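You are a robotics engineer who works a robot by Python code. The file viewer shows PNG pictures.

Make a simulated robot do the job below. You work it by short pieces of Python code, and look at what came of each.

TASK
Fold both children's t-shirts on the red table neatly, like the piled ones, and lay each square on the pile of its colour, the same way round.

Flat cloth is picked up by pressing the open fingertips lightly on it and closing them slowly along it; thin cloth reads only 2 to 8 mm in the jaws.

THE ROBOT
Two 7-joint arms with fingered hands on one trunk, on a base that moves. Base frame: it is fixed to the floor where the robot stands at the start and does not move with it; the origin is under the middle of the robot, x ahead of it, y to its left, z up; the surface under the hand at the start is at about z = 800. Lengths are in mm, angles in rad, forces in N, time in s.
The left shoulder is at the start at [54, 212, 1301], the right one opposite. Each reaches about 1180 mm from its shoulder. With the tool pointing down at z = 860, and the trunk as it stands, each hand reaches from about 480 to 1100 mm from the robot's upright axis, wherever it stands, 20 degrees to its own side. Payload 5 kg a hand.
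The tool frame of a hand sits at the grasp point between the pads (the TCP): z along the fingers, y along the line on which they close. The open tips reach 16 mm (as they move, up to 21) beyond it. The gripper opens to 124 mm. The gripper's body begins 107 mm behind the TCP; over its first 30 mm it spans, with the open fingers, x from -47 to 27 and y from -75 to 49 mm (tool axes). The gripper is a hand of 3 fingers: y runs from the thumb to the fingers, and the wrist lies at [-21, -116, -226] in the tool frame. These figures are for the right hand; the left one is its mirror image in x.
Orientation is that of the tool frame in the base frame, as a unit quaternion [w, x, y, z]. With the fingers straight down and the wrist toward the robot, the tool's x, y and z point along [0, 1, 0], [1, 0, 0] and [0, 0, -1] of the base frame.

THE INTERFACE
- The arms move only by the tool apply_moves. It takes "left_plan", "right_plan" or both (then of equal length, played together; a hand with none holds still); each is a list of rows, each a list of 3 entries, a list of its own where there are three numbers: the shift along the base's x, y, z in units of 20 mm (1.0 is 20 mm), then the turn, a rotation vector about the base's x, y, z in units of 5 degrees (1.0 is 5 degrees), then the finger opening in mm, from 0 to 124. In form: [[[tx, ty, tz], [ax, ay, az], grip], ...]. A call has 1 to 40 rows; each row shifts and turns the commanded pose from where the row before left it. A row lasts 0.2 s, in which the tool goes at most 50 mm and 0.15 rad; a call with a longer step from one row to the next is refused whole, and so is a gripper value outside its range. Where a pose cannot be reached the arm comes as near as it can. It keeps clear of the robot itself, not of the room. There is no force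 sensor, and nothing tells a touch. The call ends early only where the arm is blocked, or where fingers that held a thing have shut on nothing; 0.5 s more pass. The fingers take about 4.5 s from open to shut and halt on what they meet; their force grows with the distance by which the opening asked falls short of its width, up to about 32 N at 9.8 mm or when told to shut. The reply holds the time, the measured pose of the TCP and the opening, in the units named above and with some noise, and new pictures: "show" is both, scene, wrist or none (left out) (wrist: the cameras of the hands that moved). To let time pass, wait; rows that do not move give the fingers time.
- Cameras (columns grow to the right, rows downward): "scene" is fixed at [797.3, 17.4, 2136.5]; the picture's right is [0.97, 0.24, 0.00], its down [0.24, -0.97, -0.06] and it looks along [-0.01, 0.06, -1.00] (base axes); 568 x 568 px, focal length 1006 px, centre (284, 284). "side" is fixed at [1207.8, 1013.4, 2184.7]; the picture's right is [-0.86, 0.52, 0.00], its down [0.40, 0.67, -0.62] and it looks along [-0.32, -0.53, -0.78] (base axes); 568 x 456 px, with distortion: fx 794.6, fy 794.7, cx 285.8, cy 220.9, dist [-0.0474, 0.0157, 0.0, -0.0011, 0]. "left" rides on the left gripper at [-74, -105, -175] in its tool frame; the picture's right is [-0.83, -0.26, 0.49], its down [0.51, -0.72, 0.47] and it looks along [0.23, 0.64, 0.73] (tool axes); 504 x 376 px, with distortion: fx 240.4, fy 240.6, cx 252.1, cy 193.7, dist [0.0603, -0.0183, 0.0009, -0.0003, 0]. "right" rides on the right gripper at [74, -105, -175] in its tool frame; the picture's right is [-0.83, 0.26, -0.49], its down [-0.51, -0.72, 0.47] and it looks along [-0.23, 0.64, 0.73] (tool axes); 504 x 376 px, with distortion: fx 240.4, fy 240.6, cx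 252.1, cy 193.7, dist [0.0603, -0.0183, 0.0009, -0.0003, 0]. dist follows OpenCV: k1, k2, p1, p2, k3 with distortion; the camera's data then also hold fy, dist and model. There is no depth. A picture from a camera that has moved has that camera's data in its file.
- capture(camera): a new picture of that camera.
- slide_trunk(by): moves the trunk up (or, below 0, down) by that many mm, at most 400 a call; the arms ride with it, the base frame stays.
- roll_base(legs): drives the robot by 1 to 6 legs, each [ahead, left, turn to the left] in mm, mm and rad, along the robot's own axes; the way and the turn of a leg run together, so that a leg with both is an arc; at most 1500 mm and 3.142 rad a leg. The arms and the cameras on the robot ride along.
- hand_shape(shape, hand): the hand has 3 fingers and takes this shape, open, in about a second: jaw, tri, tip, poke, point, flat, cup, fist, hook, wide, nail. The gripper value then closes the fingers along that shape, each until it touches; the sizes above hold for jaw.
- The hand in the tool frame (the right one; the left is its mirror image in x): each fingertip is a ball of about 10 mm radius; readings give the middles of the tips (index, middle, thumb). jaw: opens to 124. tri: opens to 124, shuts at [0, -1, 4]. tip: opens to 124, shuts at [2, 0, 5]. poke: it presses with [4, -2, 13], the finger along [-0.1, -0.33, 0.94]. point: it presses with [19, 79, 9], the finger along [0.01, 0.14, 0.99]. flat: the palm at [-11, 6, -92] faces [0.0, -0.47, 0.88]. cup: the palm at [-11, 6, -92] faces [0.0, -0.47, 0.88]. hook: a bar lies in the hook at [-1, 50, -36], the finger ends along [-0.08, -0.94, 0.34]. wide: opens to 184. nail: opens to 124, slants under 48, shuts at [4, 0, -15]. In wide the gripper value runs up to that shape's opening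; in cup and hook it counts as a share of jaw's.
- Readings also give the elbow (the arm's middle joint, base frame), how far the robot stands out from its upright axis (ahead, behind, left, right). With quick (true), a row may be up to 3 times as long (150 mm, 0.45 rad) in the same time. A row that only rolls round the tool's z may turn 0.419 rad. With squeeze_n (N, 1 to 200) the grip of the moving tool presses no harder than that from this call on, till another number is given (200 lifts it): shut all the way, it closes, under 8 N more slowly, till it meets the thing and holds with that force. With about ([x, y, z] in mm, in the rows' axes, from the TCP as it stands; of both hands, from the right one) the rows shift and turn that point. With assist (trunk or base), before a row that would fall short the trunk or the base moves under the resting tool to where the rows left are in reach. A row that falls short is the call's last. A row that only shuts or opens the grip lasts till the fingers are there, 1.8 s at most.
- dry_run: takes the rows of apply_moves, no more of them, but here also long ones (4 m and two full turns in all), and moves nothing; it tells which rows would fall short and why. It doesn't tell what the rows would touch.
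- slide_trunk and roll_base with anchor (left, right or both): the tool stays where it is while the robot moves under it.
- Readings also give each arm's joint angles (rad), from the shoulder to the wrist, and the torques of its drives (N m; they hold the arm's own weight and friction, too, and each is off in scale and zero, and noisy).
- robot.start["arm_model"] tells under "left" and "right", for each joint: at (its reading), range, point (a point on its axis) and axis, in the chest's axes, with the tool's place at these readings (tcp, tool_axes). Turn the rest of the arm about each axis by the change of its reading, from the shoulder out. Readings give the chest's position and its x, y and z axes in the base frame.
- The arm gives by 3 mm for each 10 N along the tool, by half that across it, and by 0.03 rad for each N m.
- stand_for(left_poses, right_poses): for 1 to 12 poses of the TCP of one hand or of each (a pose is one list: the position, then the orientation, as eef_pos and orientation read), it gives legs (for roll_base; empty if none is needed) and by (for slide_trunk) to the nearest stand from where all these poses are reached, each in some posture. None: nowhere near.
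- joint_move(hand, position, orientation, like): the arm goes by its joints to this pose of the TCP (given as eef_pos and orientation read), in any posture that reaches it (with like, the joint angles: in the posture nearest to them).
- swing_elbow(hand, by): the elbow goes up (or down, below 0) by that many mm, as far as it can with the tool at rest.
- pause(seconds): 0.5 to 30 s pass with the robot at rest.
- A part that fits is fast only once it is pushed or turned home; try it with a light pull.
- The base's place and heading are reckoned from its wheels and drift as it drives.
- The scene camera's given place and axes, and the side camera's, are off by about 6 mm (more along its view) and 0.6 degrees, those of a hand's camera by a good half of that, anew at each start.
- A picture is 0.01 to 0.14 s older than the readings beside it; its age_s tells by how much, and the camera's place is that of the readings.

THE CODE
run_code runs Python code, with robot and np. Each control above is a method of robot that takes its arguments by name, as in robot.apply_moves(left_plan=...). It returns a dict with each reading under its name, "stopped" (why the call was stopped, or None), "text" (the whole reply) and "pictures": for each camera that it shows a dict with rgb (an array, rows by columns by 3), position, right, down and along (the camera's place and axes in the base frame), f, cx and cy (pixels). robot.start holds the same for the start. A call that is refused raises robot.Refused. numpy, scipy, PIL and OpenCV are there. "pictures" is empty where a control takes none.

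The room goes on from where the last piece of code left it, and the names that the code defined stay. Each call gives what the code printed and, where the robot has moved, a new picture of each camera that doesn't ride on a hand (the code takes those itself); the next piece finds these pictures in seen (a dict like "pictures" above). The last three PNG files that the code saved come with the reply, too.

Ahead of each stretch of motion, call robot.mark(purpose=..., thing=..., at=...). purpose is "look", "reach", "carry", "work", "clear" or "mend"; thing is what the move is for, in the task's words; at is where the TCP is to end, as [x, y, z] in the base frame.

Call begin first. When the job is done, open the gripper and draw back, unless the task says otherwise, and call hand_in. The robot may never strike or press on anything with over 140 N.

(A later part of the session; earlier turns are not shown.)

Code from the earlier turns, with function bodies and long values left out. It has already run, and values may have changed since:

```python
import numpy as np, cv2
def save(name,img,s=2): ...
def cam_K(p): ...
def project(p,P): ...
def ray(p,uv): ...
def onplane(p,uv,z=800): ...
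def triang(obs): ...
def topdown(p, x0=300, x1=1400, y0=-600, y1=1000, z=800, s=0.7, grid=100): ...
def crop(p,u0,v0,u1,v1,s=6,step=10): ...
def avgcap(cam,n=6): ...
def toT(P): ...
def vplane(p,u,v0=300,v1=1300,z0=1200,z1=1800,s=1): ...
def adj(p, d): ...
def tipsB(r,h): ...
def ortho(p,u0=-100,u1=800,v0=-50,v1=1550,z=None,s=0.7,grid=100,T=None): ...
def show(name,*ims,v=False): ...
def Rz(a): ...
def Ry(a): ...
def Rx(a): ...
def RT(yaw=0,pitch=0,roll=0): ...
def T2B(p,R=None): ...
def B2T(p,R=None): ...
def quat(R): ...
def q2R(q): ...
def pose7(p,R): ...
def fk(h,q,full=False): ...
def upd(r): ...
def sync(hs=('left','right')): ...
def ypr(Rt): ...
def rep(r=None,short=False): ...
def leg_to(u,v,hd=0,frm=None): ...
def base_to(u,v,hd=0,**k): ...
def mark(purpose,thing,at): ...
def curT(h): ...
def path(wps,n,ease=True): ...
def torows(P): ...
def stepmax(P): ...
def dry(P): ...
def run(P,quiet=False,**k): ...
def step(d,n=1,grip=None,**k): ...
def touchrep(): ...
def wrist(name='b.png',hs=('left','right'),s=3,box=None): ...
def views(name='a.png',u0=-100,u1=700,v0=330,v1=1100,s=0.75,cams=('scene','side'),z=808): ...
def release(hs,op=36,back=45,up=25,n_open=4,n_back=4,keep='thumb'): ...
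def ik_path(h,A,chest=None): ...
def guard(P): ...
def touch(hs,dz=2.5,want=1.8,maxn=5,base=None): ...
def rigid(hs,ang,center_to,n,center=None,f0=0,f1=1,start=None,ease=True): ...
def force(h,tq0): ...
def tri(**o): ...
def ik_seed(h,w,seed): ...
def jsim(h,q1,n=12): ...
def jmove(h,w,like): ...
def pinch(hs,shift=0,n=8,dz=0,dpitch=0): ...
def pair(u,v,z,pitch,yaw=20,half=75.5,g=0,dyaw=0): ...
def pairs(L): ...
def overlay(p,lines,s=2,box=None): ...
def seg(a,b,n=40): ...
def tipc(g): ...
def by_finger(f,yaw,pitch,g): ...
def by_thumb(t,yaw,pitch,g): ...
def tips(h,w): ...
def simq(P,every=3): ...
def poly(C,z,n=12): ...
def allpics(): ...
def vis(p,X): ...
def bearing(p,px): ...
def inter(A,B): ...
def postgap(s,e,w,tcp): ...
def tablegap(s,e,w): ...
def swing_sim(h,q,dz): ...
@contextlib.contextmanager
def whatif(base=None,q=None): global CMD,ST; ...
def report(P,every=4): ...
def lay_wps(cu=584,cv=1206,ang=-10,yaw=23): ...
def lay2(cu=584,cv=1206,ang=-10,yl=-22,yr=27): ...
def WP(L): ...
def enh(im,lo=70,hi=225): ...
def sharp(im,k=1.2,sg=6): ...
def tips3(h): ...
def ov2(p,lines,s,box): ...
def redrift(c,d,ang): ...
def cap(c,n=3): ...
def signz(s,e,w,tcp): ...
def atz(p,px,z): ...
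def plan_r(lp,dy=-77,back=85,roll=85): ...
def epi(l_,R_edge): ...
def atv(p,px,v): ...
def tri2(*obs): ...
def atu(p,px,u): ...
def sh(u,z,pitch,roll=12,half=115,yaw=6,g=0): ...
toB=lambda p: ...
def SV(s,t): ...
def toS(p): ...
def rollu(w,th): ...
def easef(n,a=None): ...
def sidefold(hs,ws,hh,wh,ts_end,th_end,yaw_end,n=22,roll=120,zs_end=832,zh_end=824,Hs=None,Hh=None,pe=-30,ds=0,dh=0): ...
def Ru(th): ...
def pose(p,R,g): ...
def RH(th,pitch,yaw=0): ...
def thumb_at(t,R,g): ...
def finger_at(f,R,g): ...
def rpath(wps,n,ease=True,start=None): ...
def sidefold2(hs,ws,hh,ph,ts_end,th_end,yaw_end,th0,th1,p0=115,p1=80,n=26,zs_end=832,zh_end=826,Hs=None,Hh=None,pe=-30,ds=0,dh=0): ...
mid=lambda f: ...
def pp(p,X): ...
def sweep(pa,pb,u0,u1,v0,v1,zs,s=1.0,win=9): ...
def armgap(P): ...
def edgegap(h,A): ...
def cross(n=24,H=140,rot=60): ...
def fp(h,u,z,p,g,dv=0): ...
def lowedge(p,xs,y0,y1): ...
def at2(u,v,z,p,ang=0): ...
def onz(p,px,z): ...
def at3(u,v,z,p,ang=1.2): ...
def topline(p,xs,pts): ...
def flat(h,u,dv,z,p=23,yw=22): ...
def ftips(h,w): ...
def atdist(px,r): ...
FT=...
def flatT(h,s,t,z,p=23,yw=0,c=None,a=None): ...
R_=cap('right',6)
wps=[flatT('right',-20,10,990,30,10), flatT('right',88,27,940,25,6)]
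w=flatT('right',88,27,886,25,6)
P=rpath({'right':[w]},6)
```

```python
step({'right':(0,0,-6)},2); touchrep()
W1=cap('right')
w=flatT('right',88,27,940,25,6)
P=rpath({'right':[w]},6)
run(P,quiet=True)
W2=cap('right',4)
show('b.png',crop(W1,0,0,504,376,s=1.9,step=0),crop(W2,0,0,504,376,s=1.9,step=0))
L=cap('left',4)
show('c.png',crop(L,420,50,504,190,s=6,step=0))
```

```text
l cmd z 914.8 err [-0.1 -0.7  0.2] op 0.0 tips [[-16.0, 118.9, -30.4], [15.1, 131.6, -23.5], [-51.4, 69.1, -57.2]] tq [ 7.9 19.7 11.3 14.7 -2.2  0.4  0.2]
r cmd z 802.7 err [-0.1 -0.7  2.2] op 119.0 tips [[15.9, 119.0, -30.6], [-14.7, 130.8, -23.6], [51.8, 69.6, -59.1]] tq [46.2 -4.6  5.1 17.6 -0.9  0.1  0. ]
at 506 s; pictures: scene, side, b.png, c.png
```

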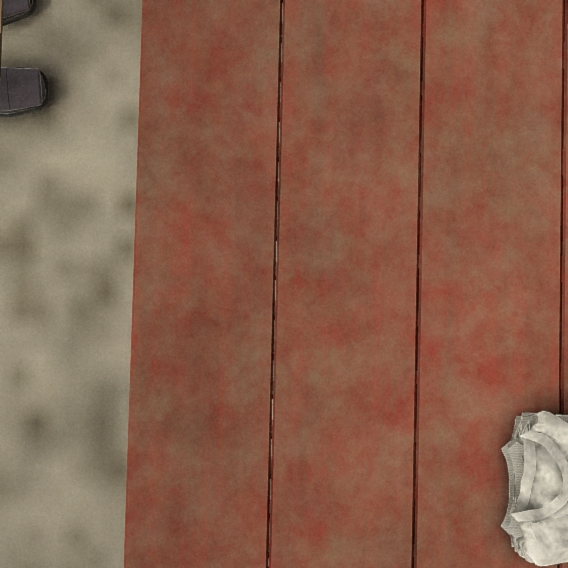

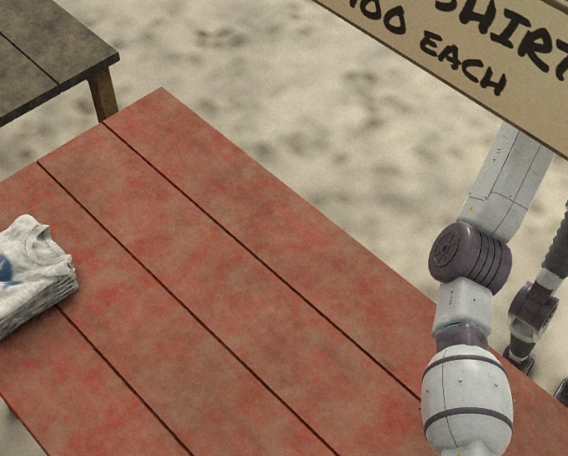

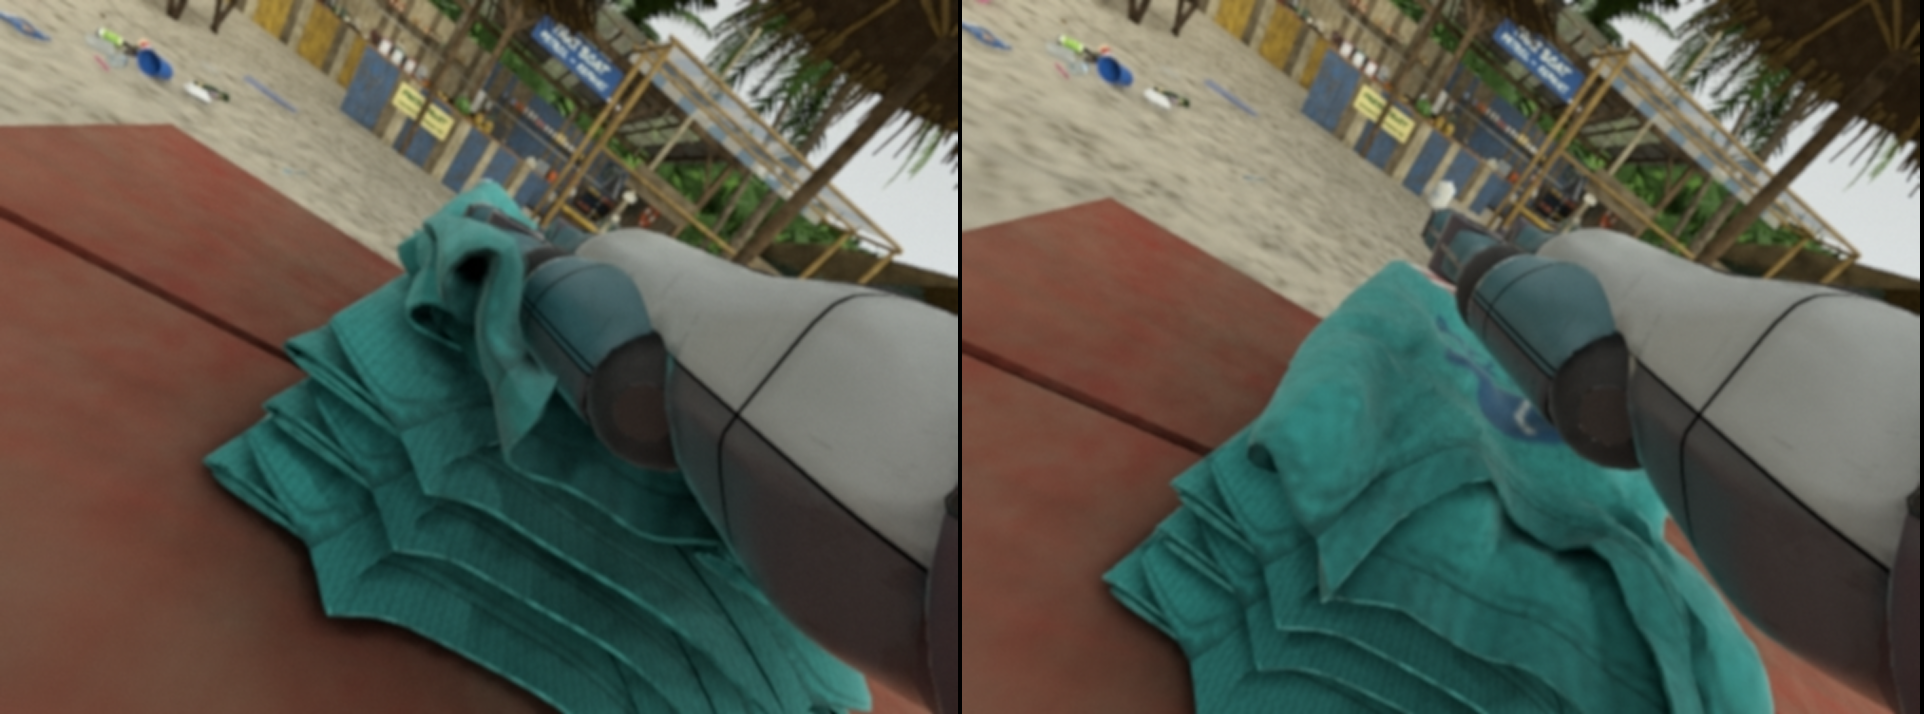

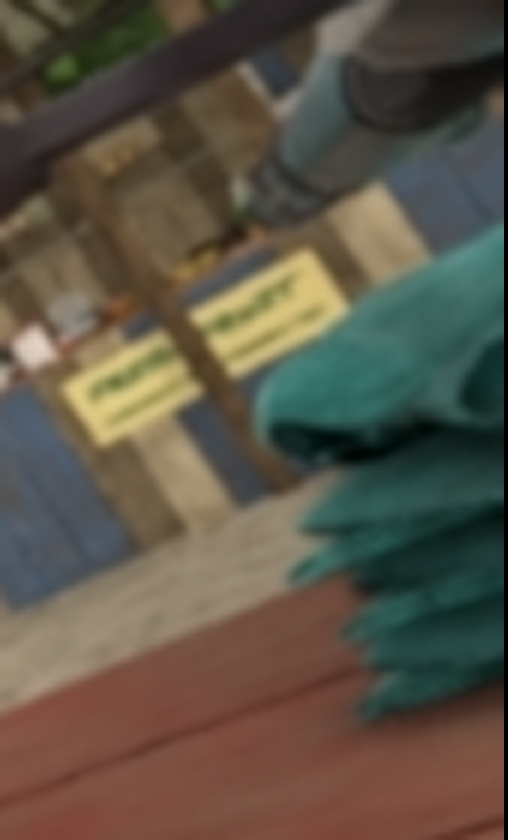

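```python
wps=[flatT('right',88,-30,938,25,6),flatT('right',88,-48,915,25,6),flatT('right',88,-48,883,25,6)]
P=rpath({'right':wps},10)
assert guard(P)
mark('work','folded teal t-shirt',wps[-1][:3])
run(P,quiet=True); touchrep()
W1=cap('right')
show('b.png',crop(W1,0,0,504,376,s=1.9,step=0))
```

```text
guard right top under sign 1152 elbow end [ -0. 885. 979.] min elbow z 979 ik err 0
l cmd z 914.8 err [ 0.2 -0.6  0.2] op 0.0 tips [[-16.0, 118.9, -30.4], [15.1, 131.6, -23.5], [-51.4, 69.1, -57.2]] tq [ 8.  19.7 11.1 14.9 -2.1  0.5  0.3]
r cmd z 805.7 err [ 0.4 -0.4  0.7] op 119.0 tips [[16.5, 118.2, -31.2], [-15.2, 132.0, -25.7], [51.2, 69.3, -58.1]] tq [46.  -2.1  7.7 19.2 -0.9  0.5  0.2]
at 509 s; pictures: scene, side, b.png
```

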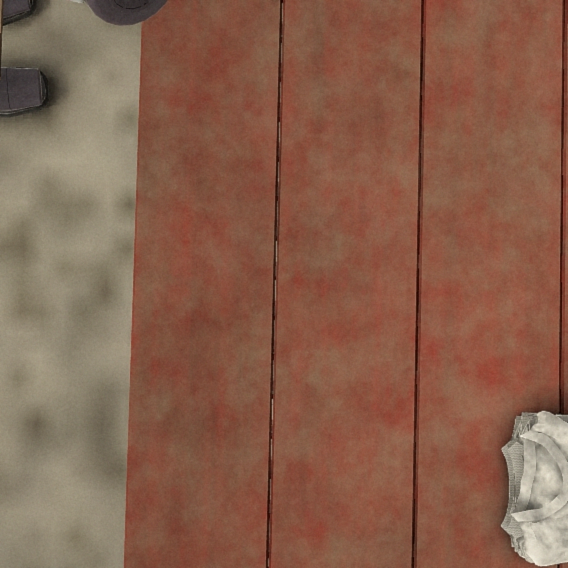

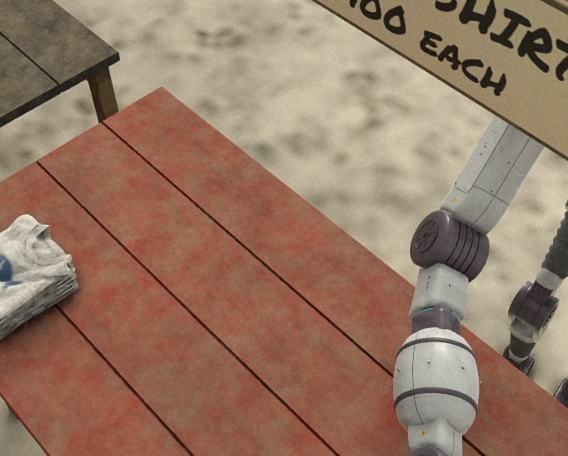

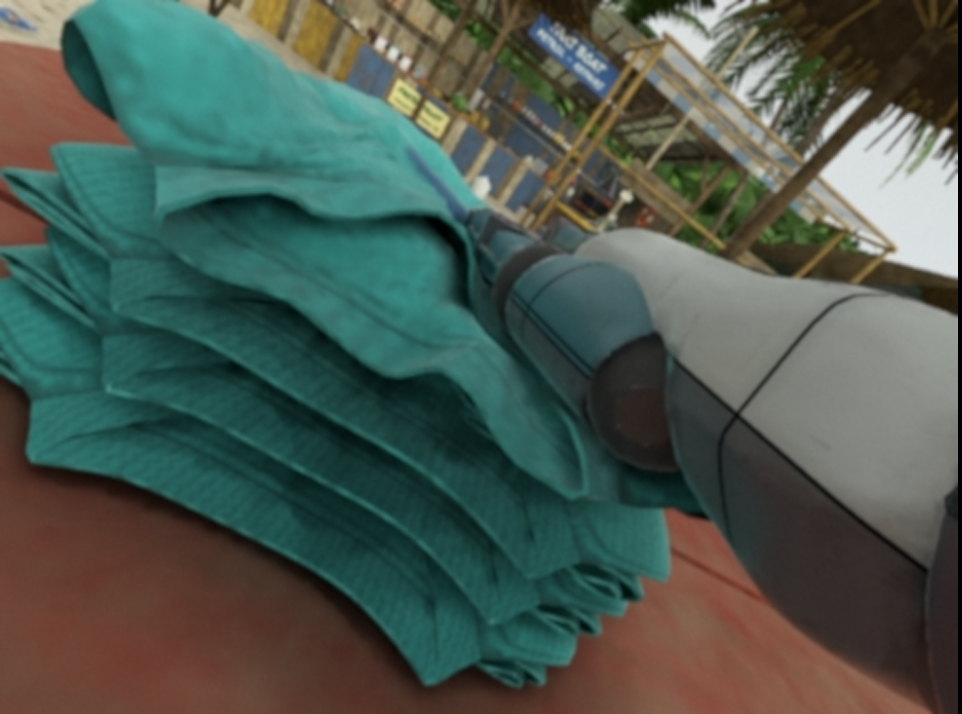

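```python
step({'right':(0,0,-7)},2); touchrep()
wps=[flatT('right',88,-48,945,25,6),flatT('right',10,-60,1010,18,8)]
P=rpath({'right':wps},11)
assert guard(P)
mark('clear','folded teal t-shirt',wps[-1][:3])
run(P)
W2=cap('right',6)
show('b.png',crop(W2,0,0,504,376,s=3,step=0))
```

```text
l cmd z 914.8 err [-0.4 -0.6  0.3] op 0.0 tips [[-16.0, 118.9, -30.4], [15.1, 131.6, -23.5], [-51.4, 69.1, -57.2]] tq [ 8.  19.9 10.6 15.  -2.1  0.5  0.3]
r cmd z 798.7 err [0.2 0.  4.8] op 0.0 tips [[16.5, 118.2, -31.2], [-15.2, 132.0, -25.7], [52.2, 69.0, -57.6]] tq [41.3 -0.2  7.  16.7 -0.4  0.   0.1]
 guard right top under sign 1131 elbow end [ -4. 839. 977.] min elbow z 977 ik err 0
left [  90.2 1440.1  915.1] ypr [30.8 52.3 -0.2] err [ 0.7 -0.7  0.3] open 0.0 elbow [-500. 1580.  932.] q [ 0.19  0.73 -0.49  2.29 -0.98 -1.18  1.42]
right [ 474.  1147.5  945.2] ypr [-2.3 18.   0.2] err [ 0.9 -1.2 -0.5] open 0.0 elbow [ -1. 835. 978.] q [ 1.13  0.22 -0.67  1.49 -0.07 -1.31  0.83]
base [-440.2 1063.5] 8.8 chest [-407. 1070. 1307.] t 512.7
at 513 s; pictures: scene, side, b.png
```

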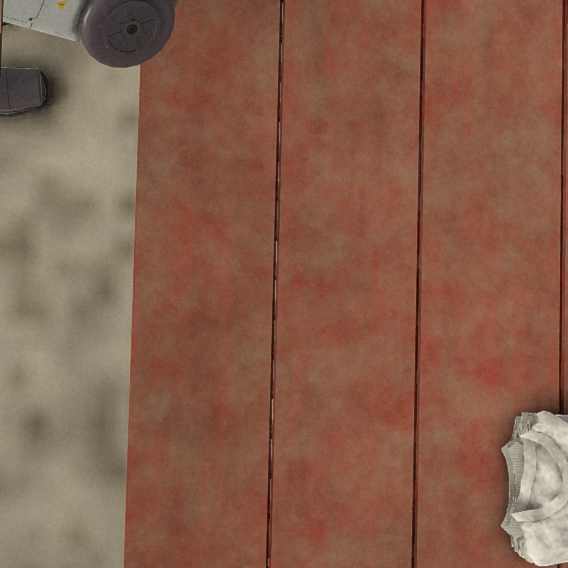

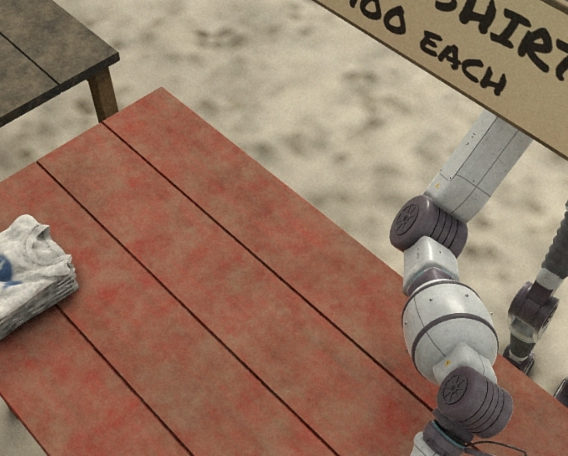

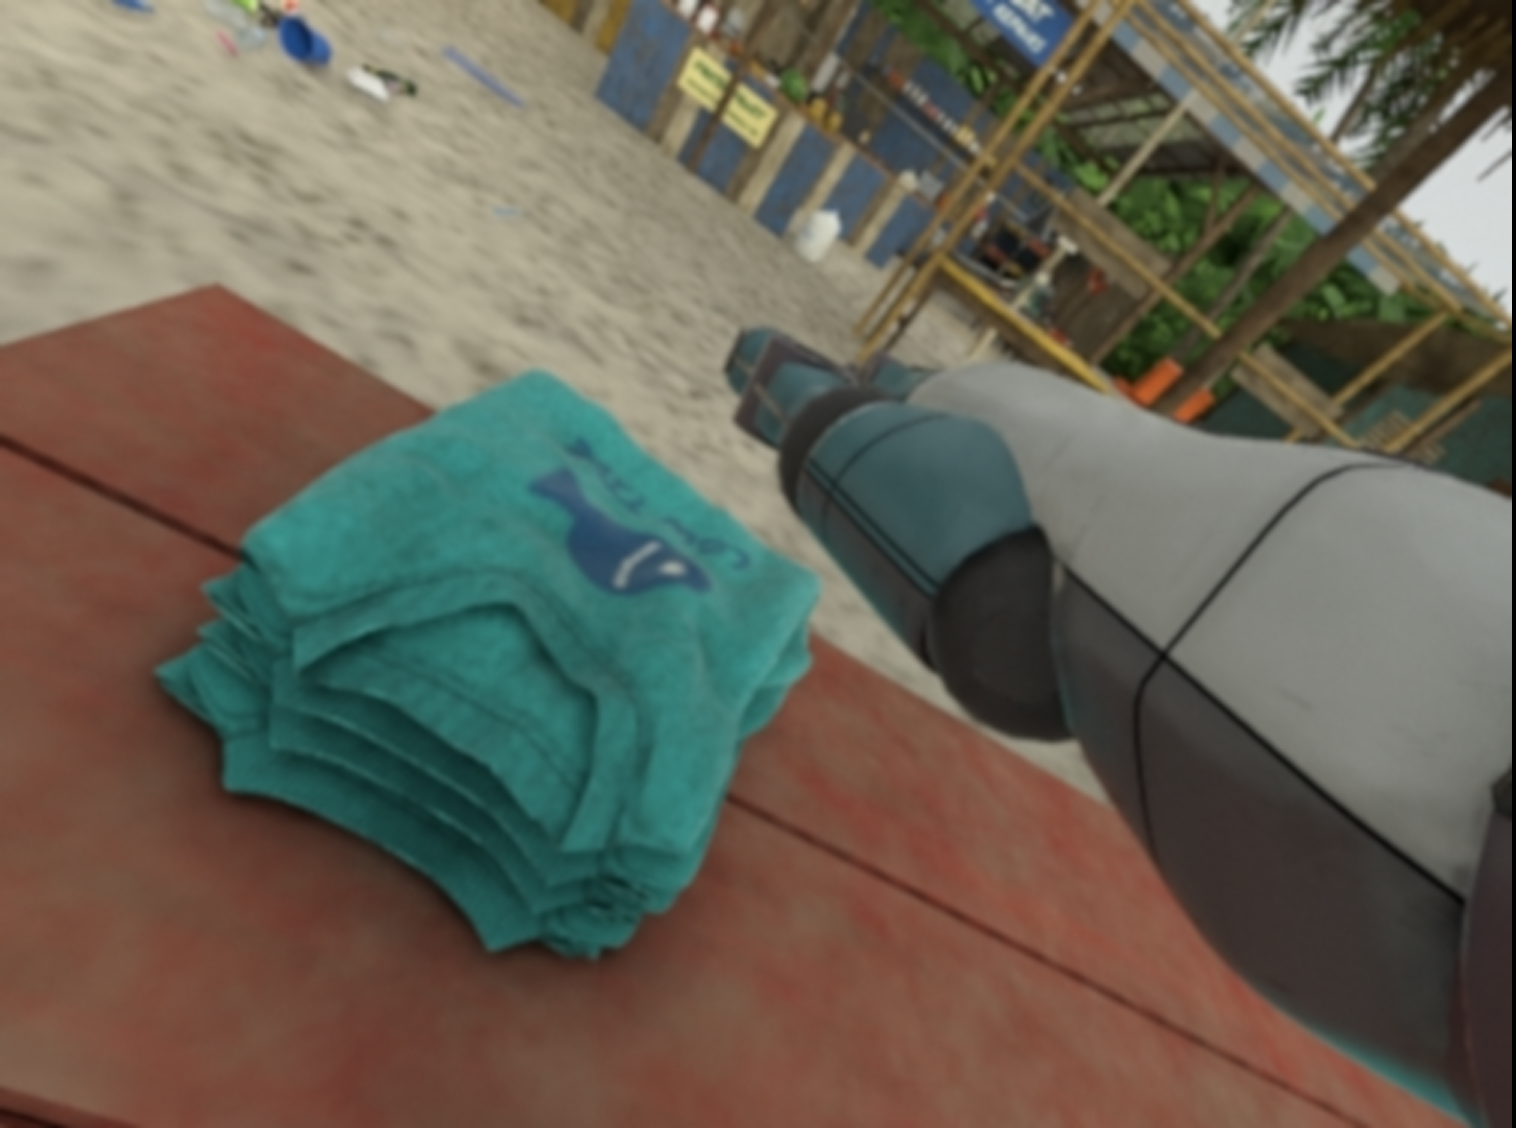

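```python
wps=[[200,1030,945,12,40,0,124]]
P=rpath({'right':wps},13)
print(stepmax(P))
assert guard(P)
report(P,0)
mark('clear','folded teal t-shirt',wps[-1][:3])
run(P)
for h in ('right','left'):
    r=robot.hand_shape(shape='jaw',hand=h); upd(r); print(r['stopped'])
rep()
R_=cap('right',6); S_=cap('side',4); C_=cap('scene',4)
show('b.png',crop(R_,0,0,504,376,s=2,step=0))
show('c.png',crop(S_,0,190,110,360,s=5,step=0),crop(C_,468,398,568,568,s=5,step=0))
```

```text
(np.float64(28.367064980763338), np.float64(0.043268267311279966))
 guard right top under sign 1125 elbow end [-234.  588.  926.] min elbow z 916 ik err 0
right post gap 428 table gap 63 sign top 1125 ikerr 0 min q4 1.52
left [  90.1 1440.3  915. ] ypr [30.8 52.3 -0.2] err [ 0.6 -0.5  0.2] open 0.0 elbow [-501. 1580.  933.] q [ 0.19  0.73 -0.49  2.29 -0.98 -1.18  1.42]
right [ 200.4 1028.7  943.8] ypr [11.8 39.9 -0. ] err [ 0.4 -1.3 -1.2] open 0.0 elbow [-237.  591.  924.] q [ 0.49  0.69 -0.63  2.33 -0.41 -1.05  1.02]
base [-440.2 1063.5] 8.8 chest [-407. 1070. 1308.] t 515.6
None
None
left [  90.1 1440.3  914.9] ypr [30.8 52.3 -0.2] err [ 0.6 -0.5  0.1] open 118.4 elbow [-502. 1580.  933.] q [ 0.19  0.73 -0.49  2.29 -0.98 -1.18  1.42]
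right [ 200.6 1028.9  943.8] ypr [11.7 39.9  0. ] err [ 0.6 -1.1 -1.2] open 115.7 elbow [-237.  591.  924.] q [ 0.49  0.69 -0.63  2.33 -0.4  -1.05  1.02]
base [-440.2 1063.5] 8.8 chest [-407. 1070. 1308.] t 517.4
at 518 s; pictures: scene, side, b.png, c.png
```

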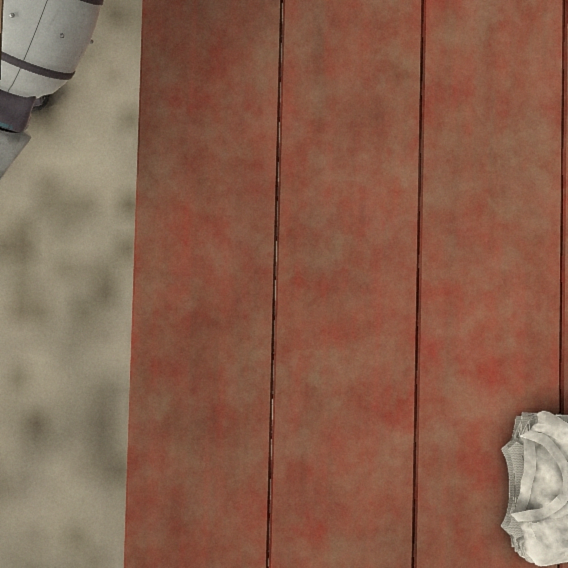

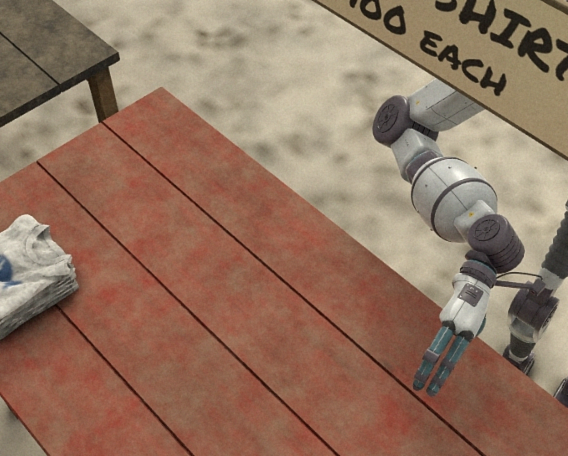

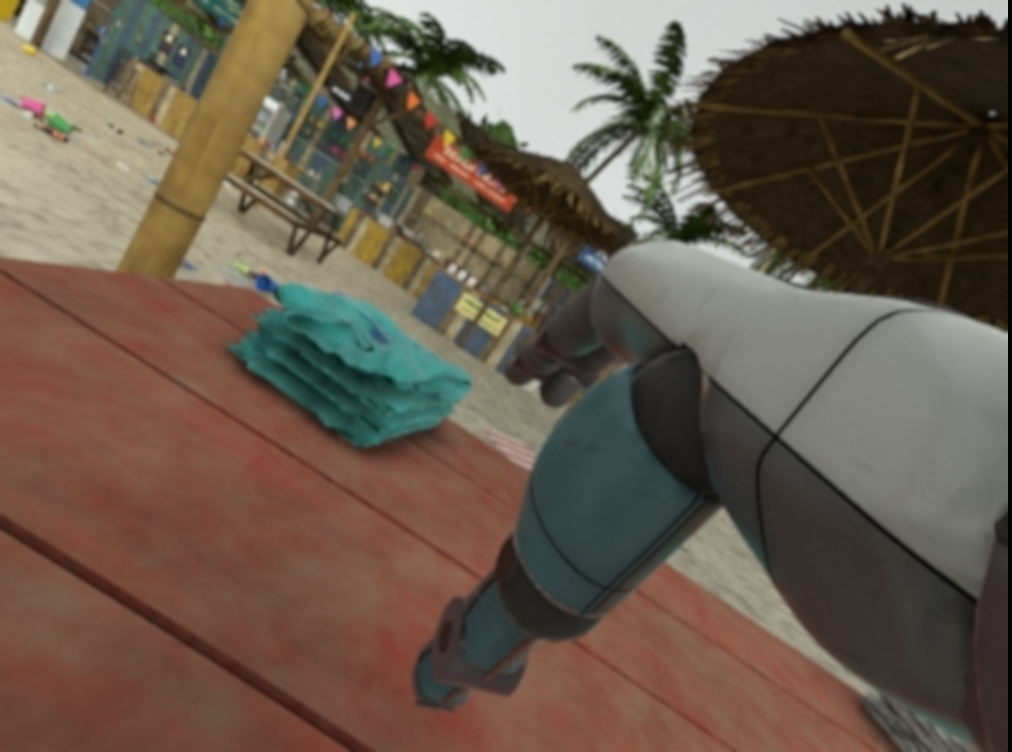

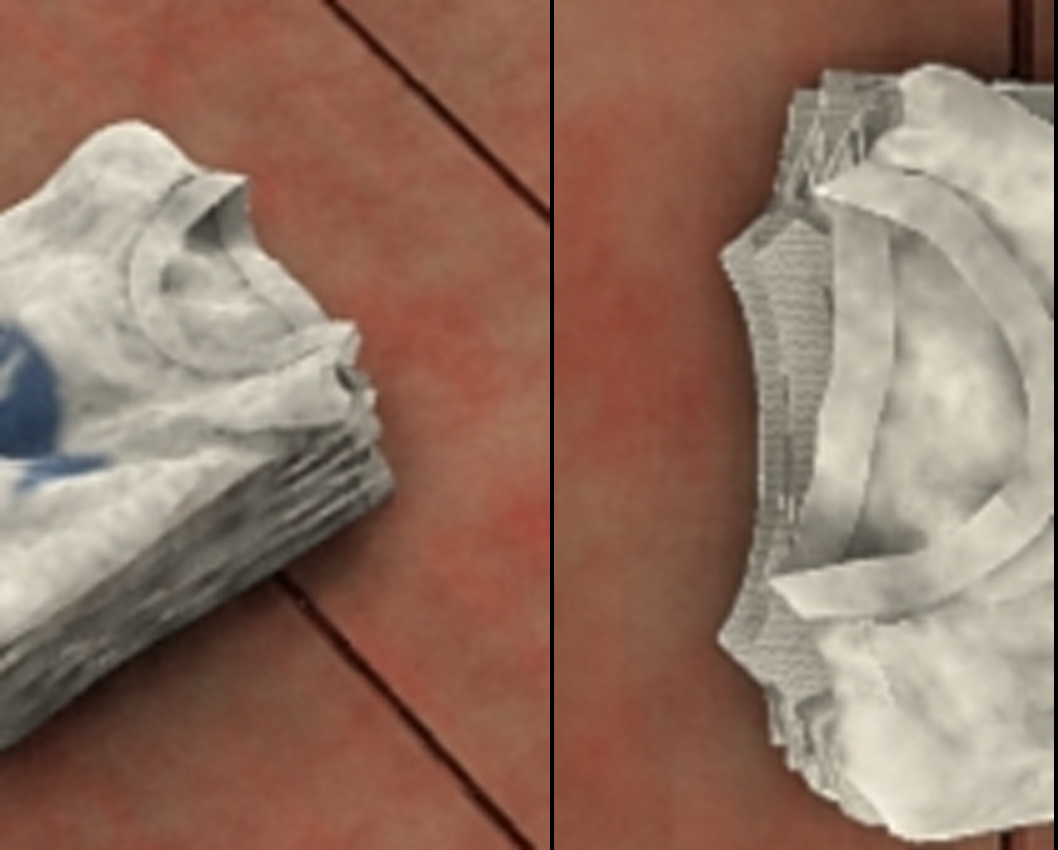

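Request:
hand_in()

```text
Handed in.
```

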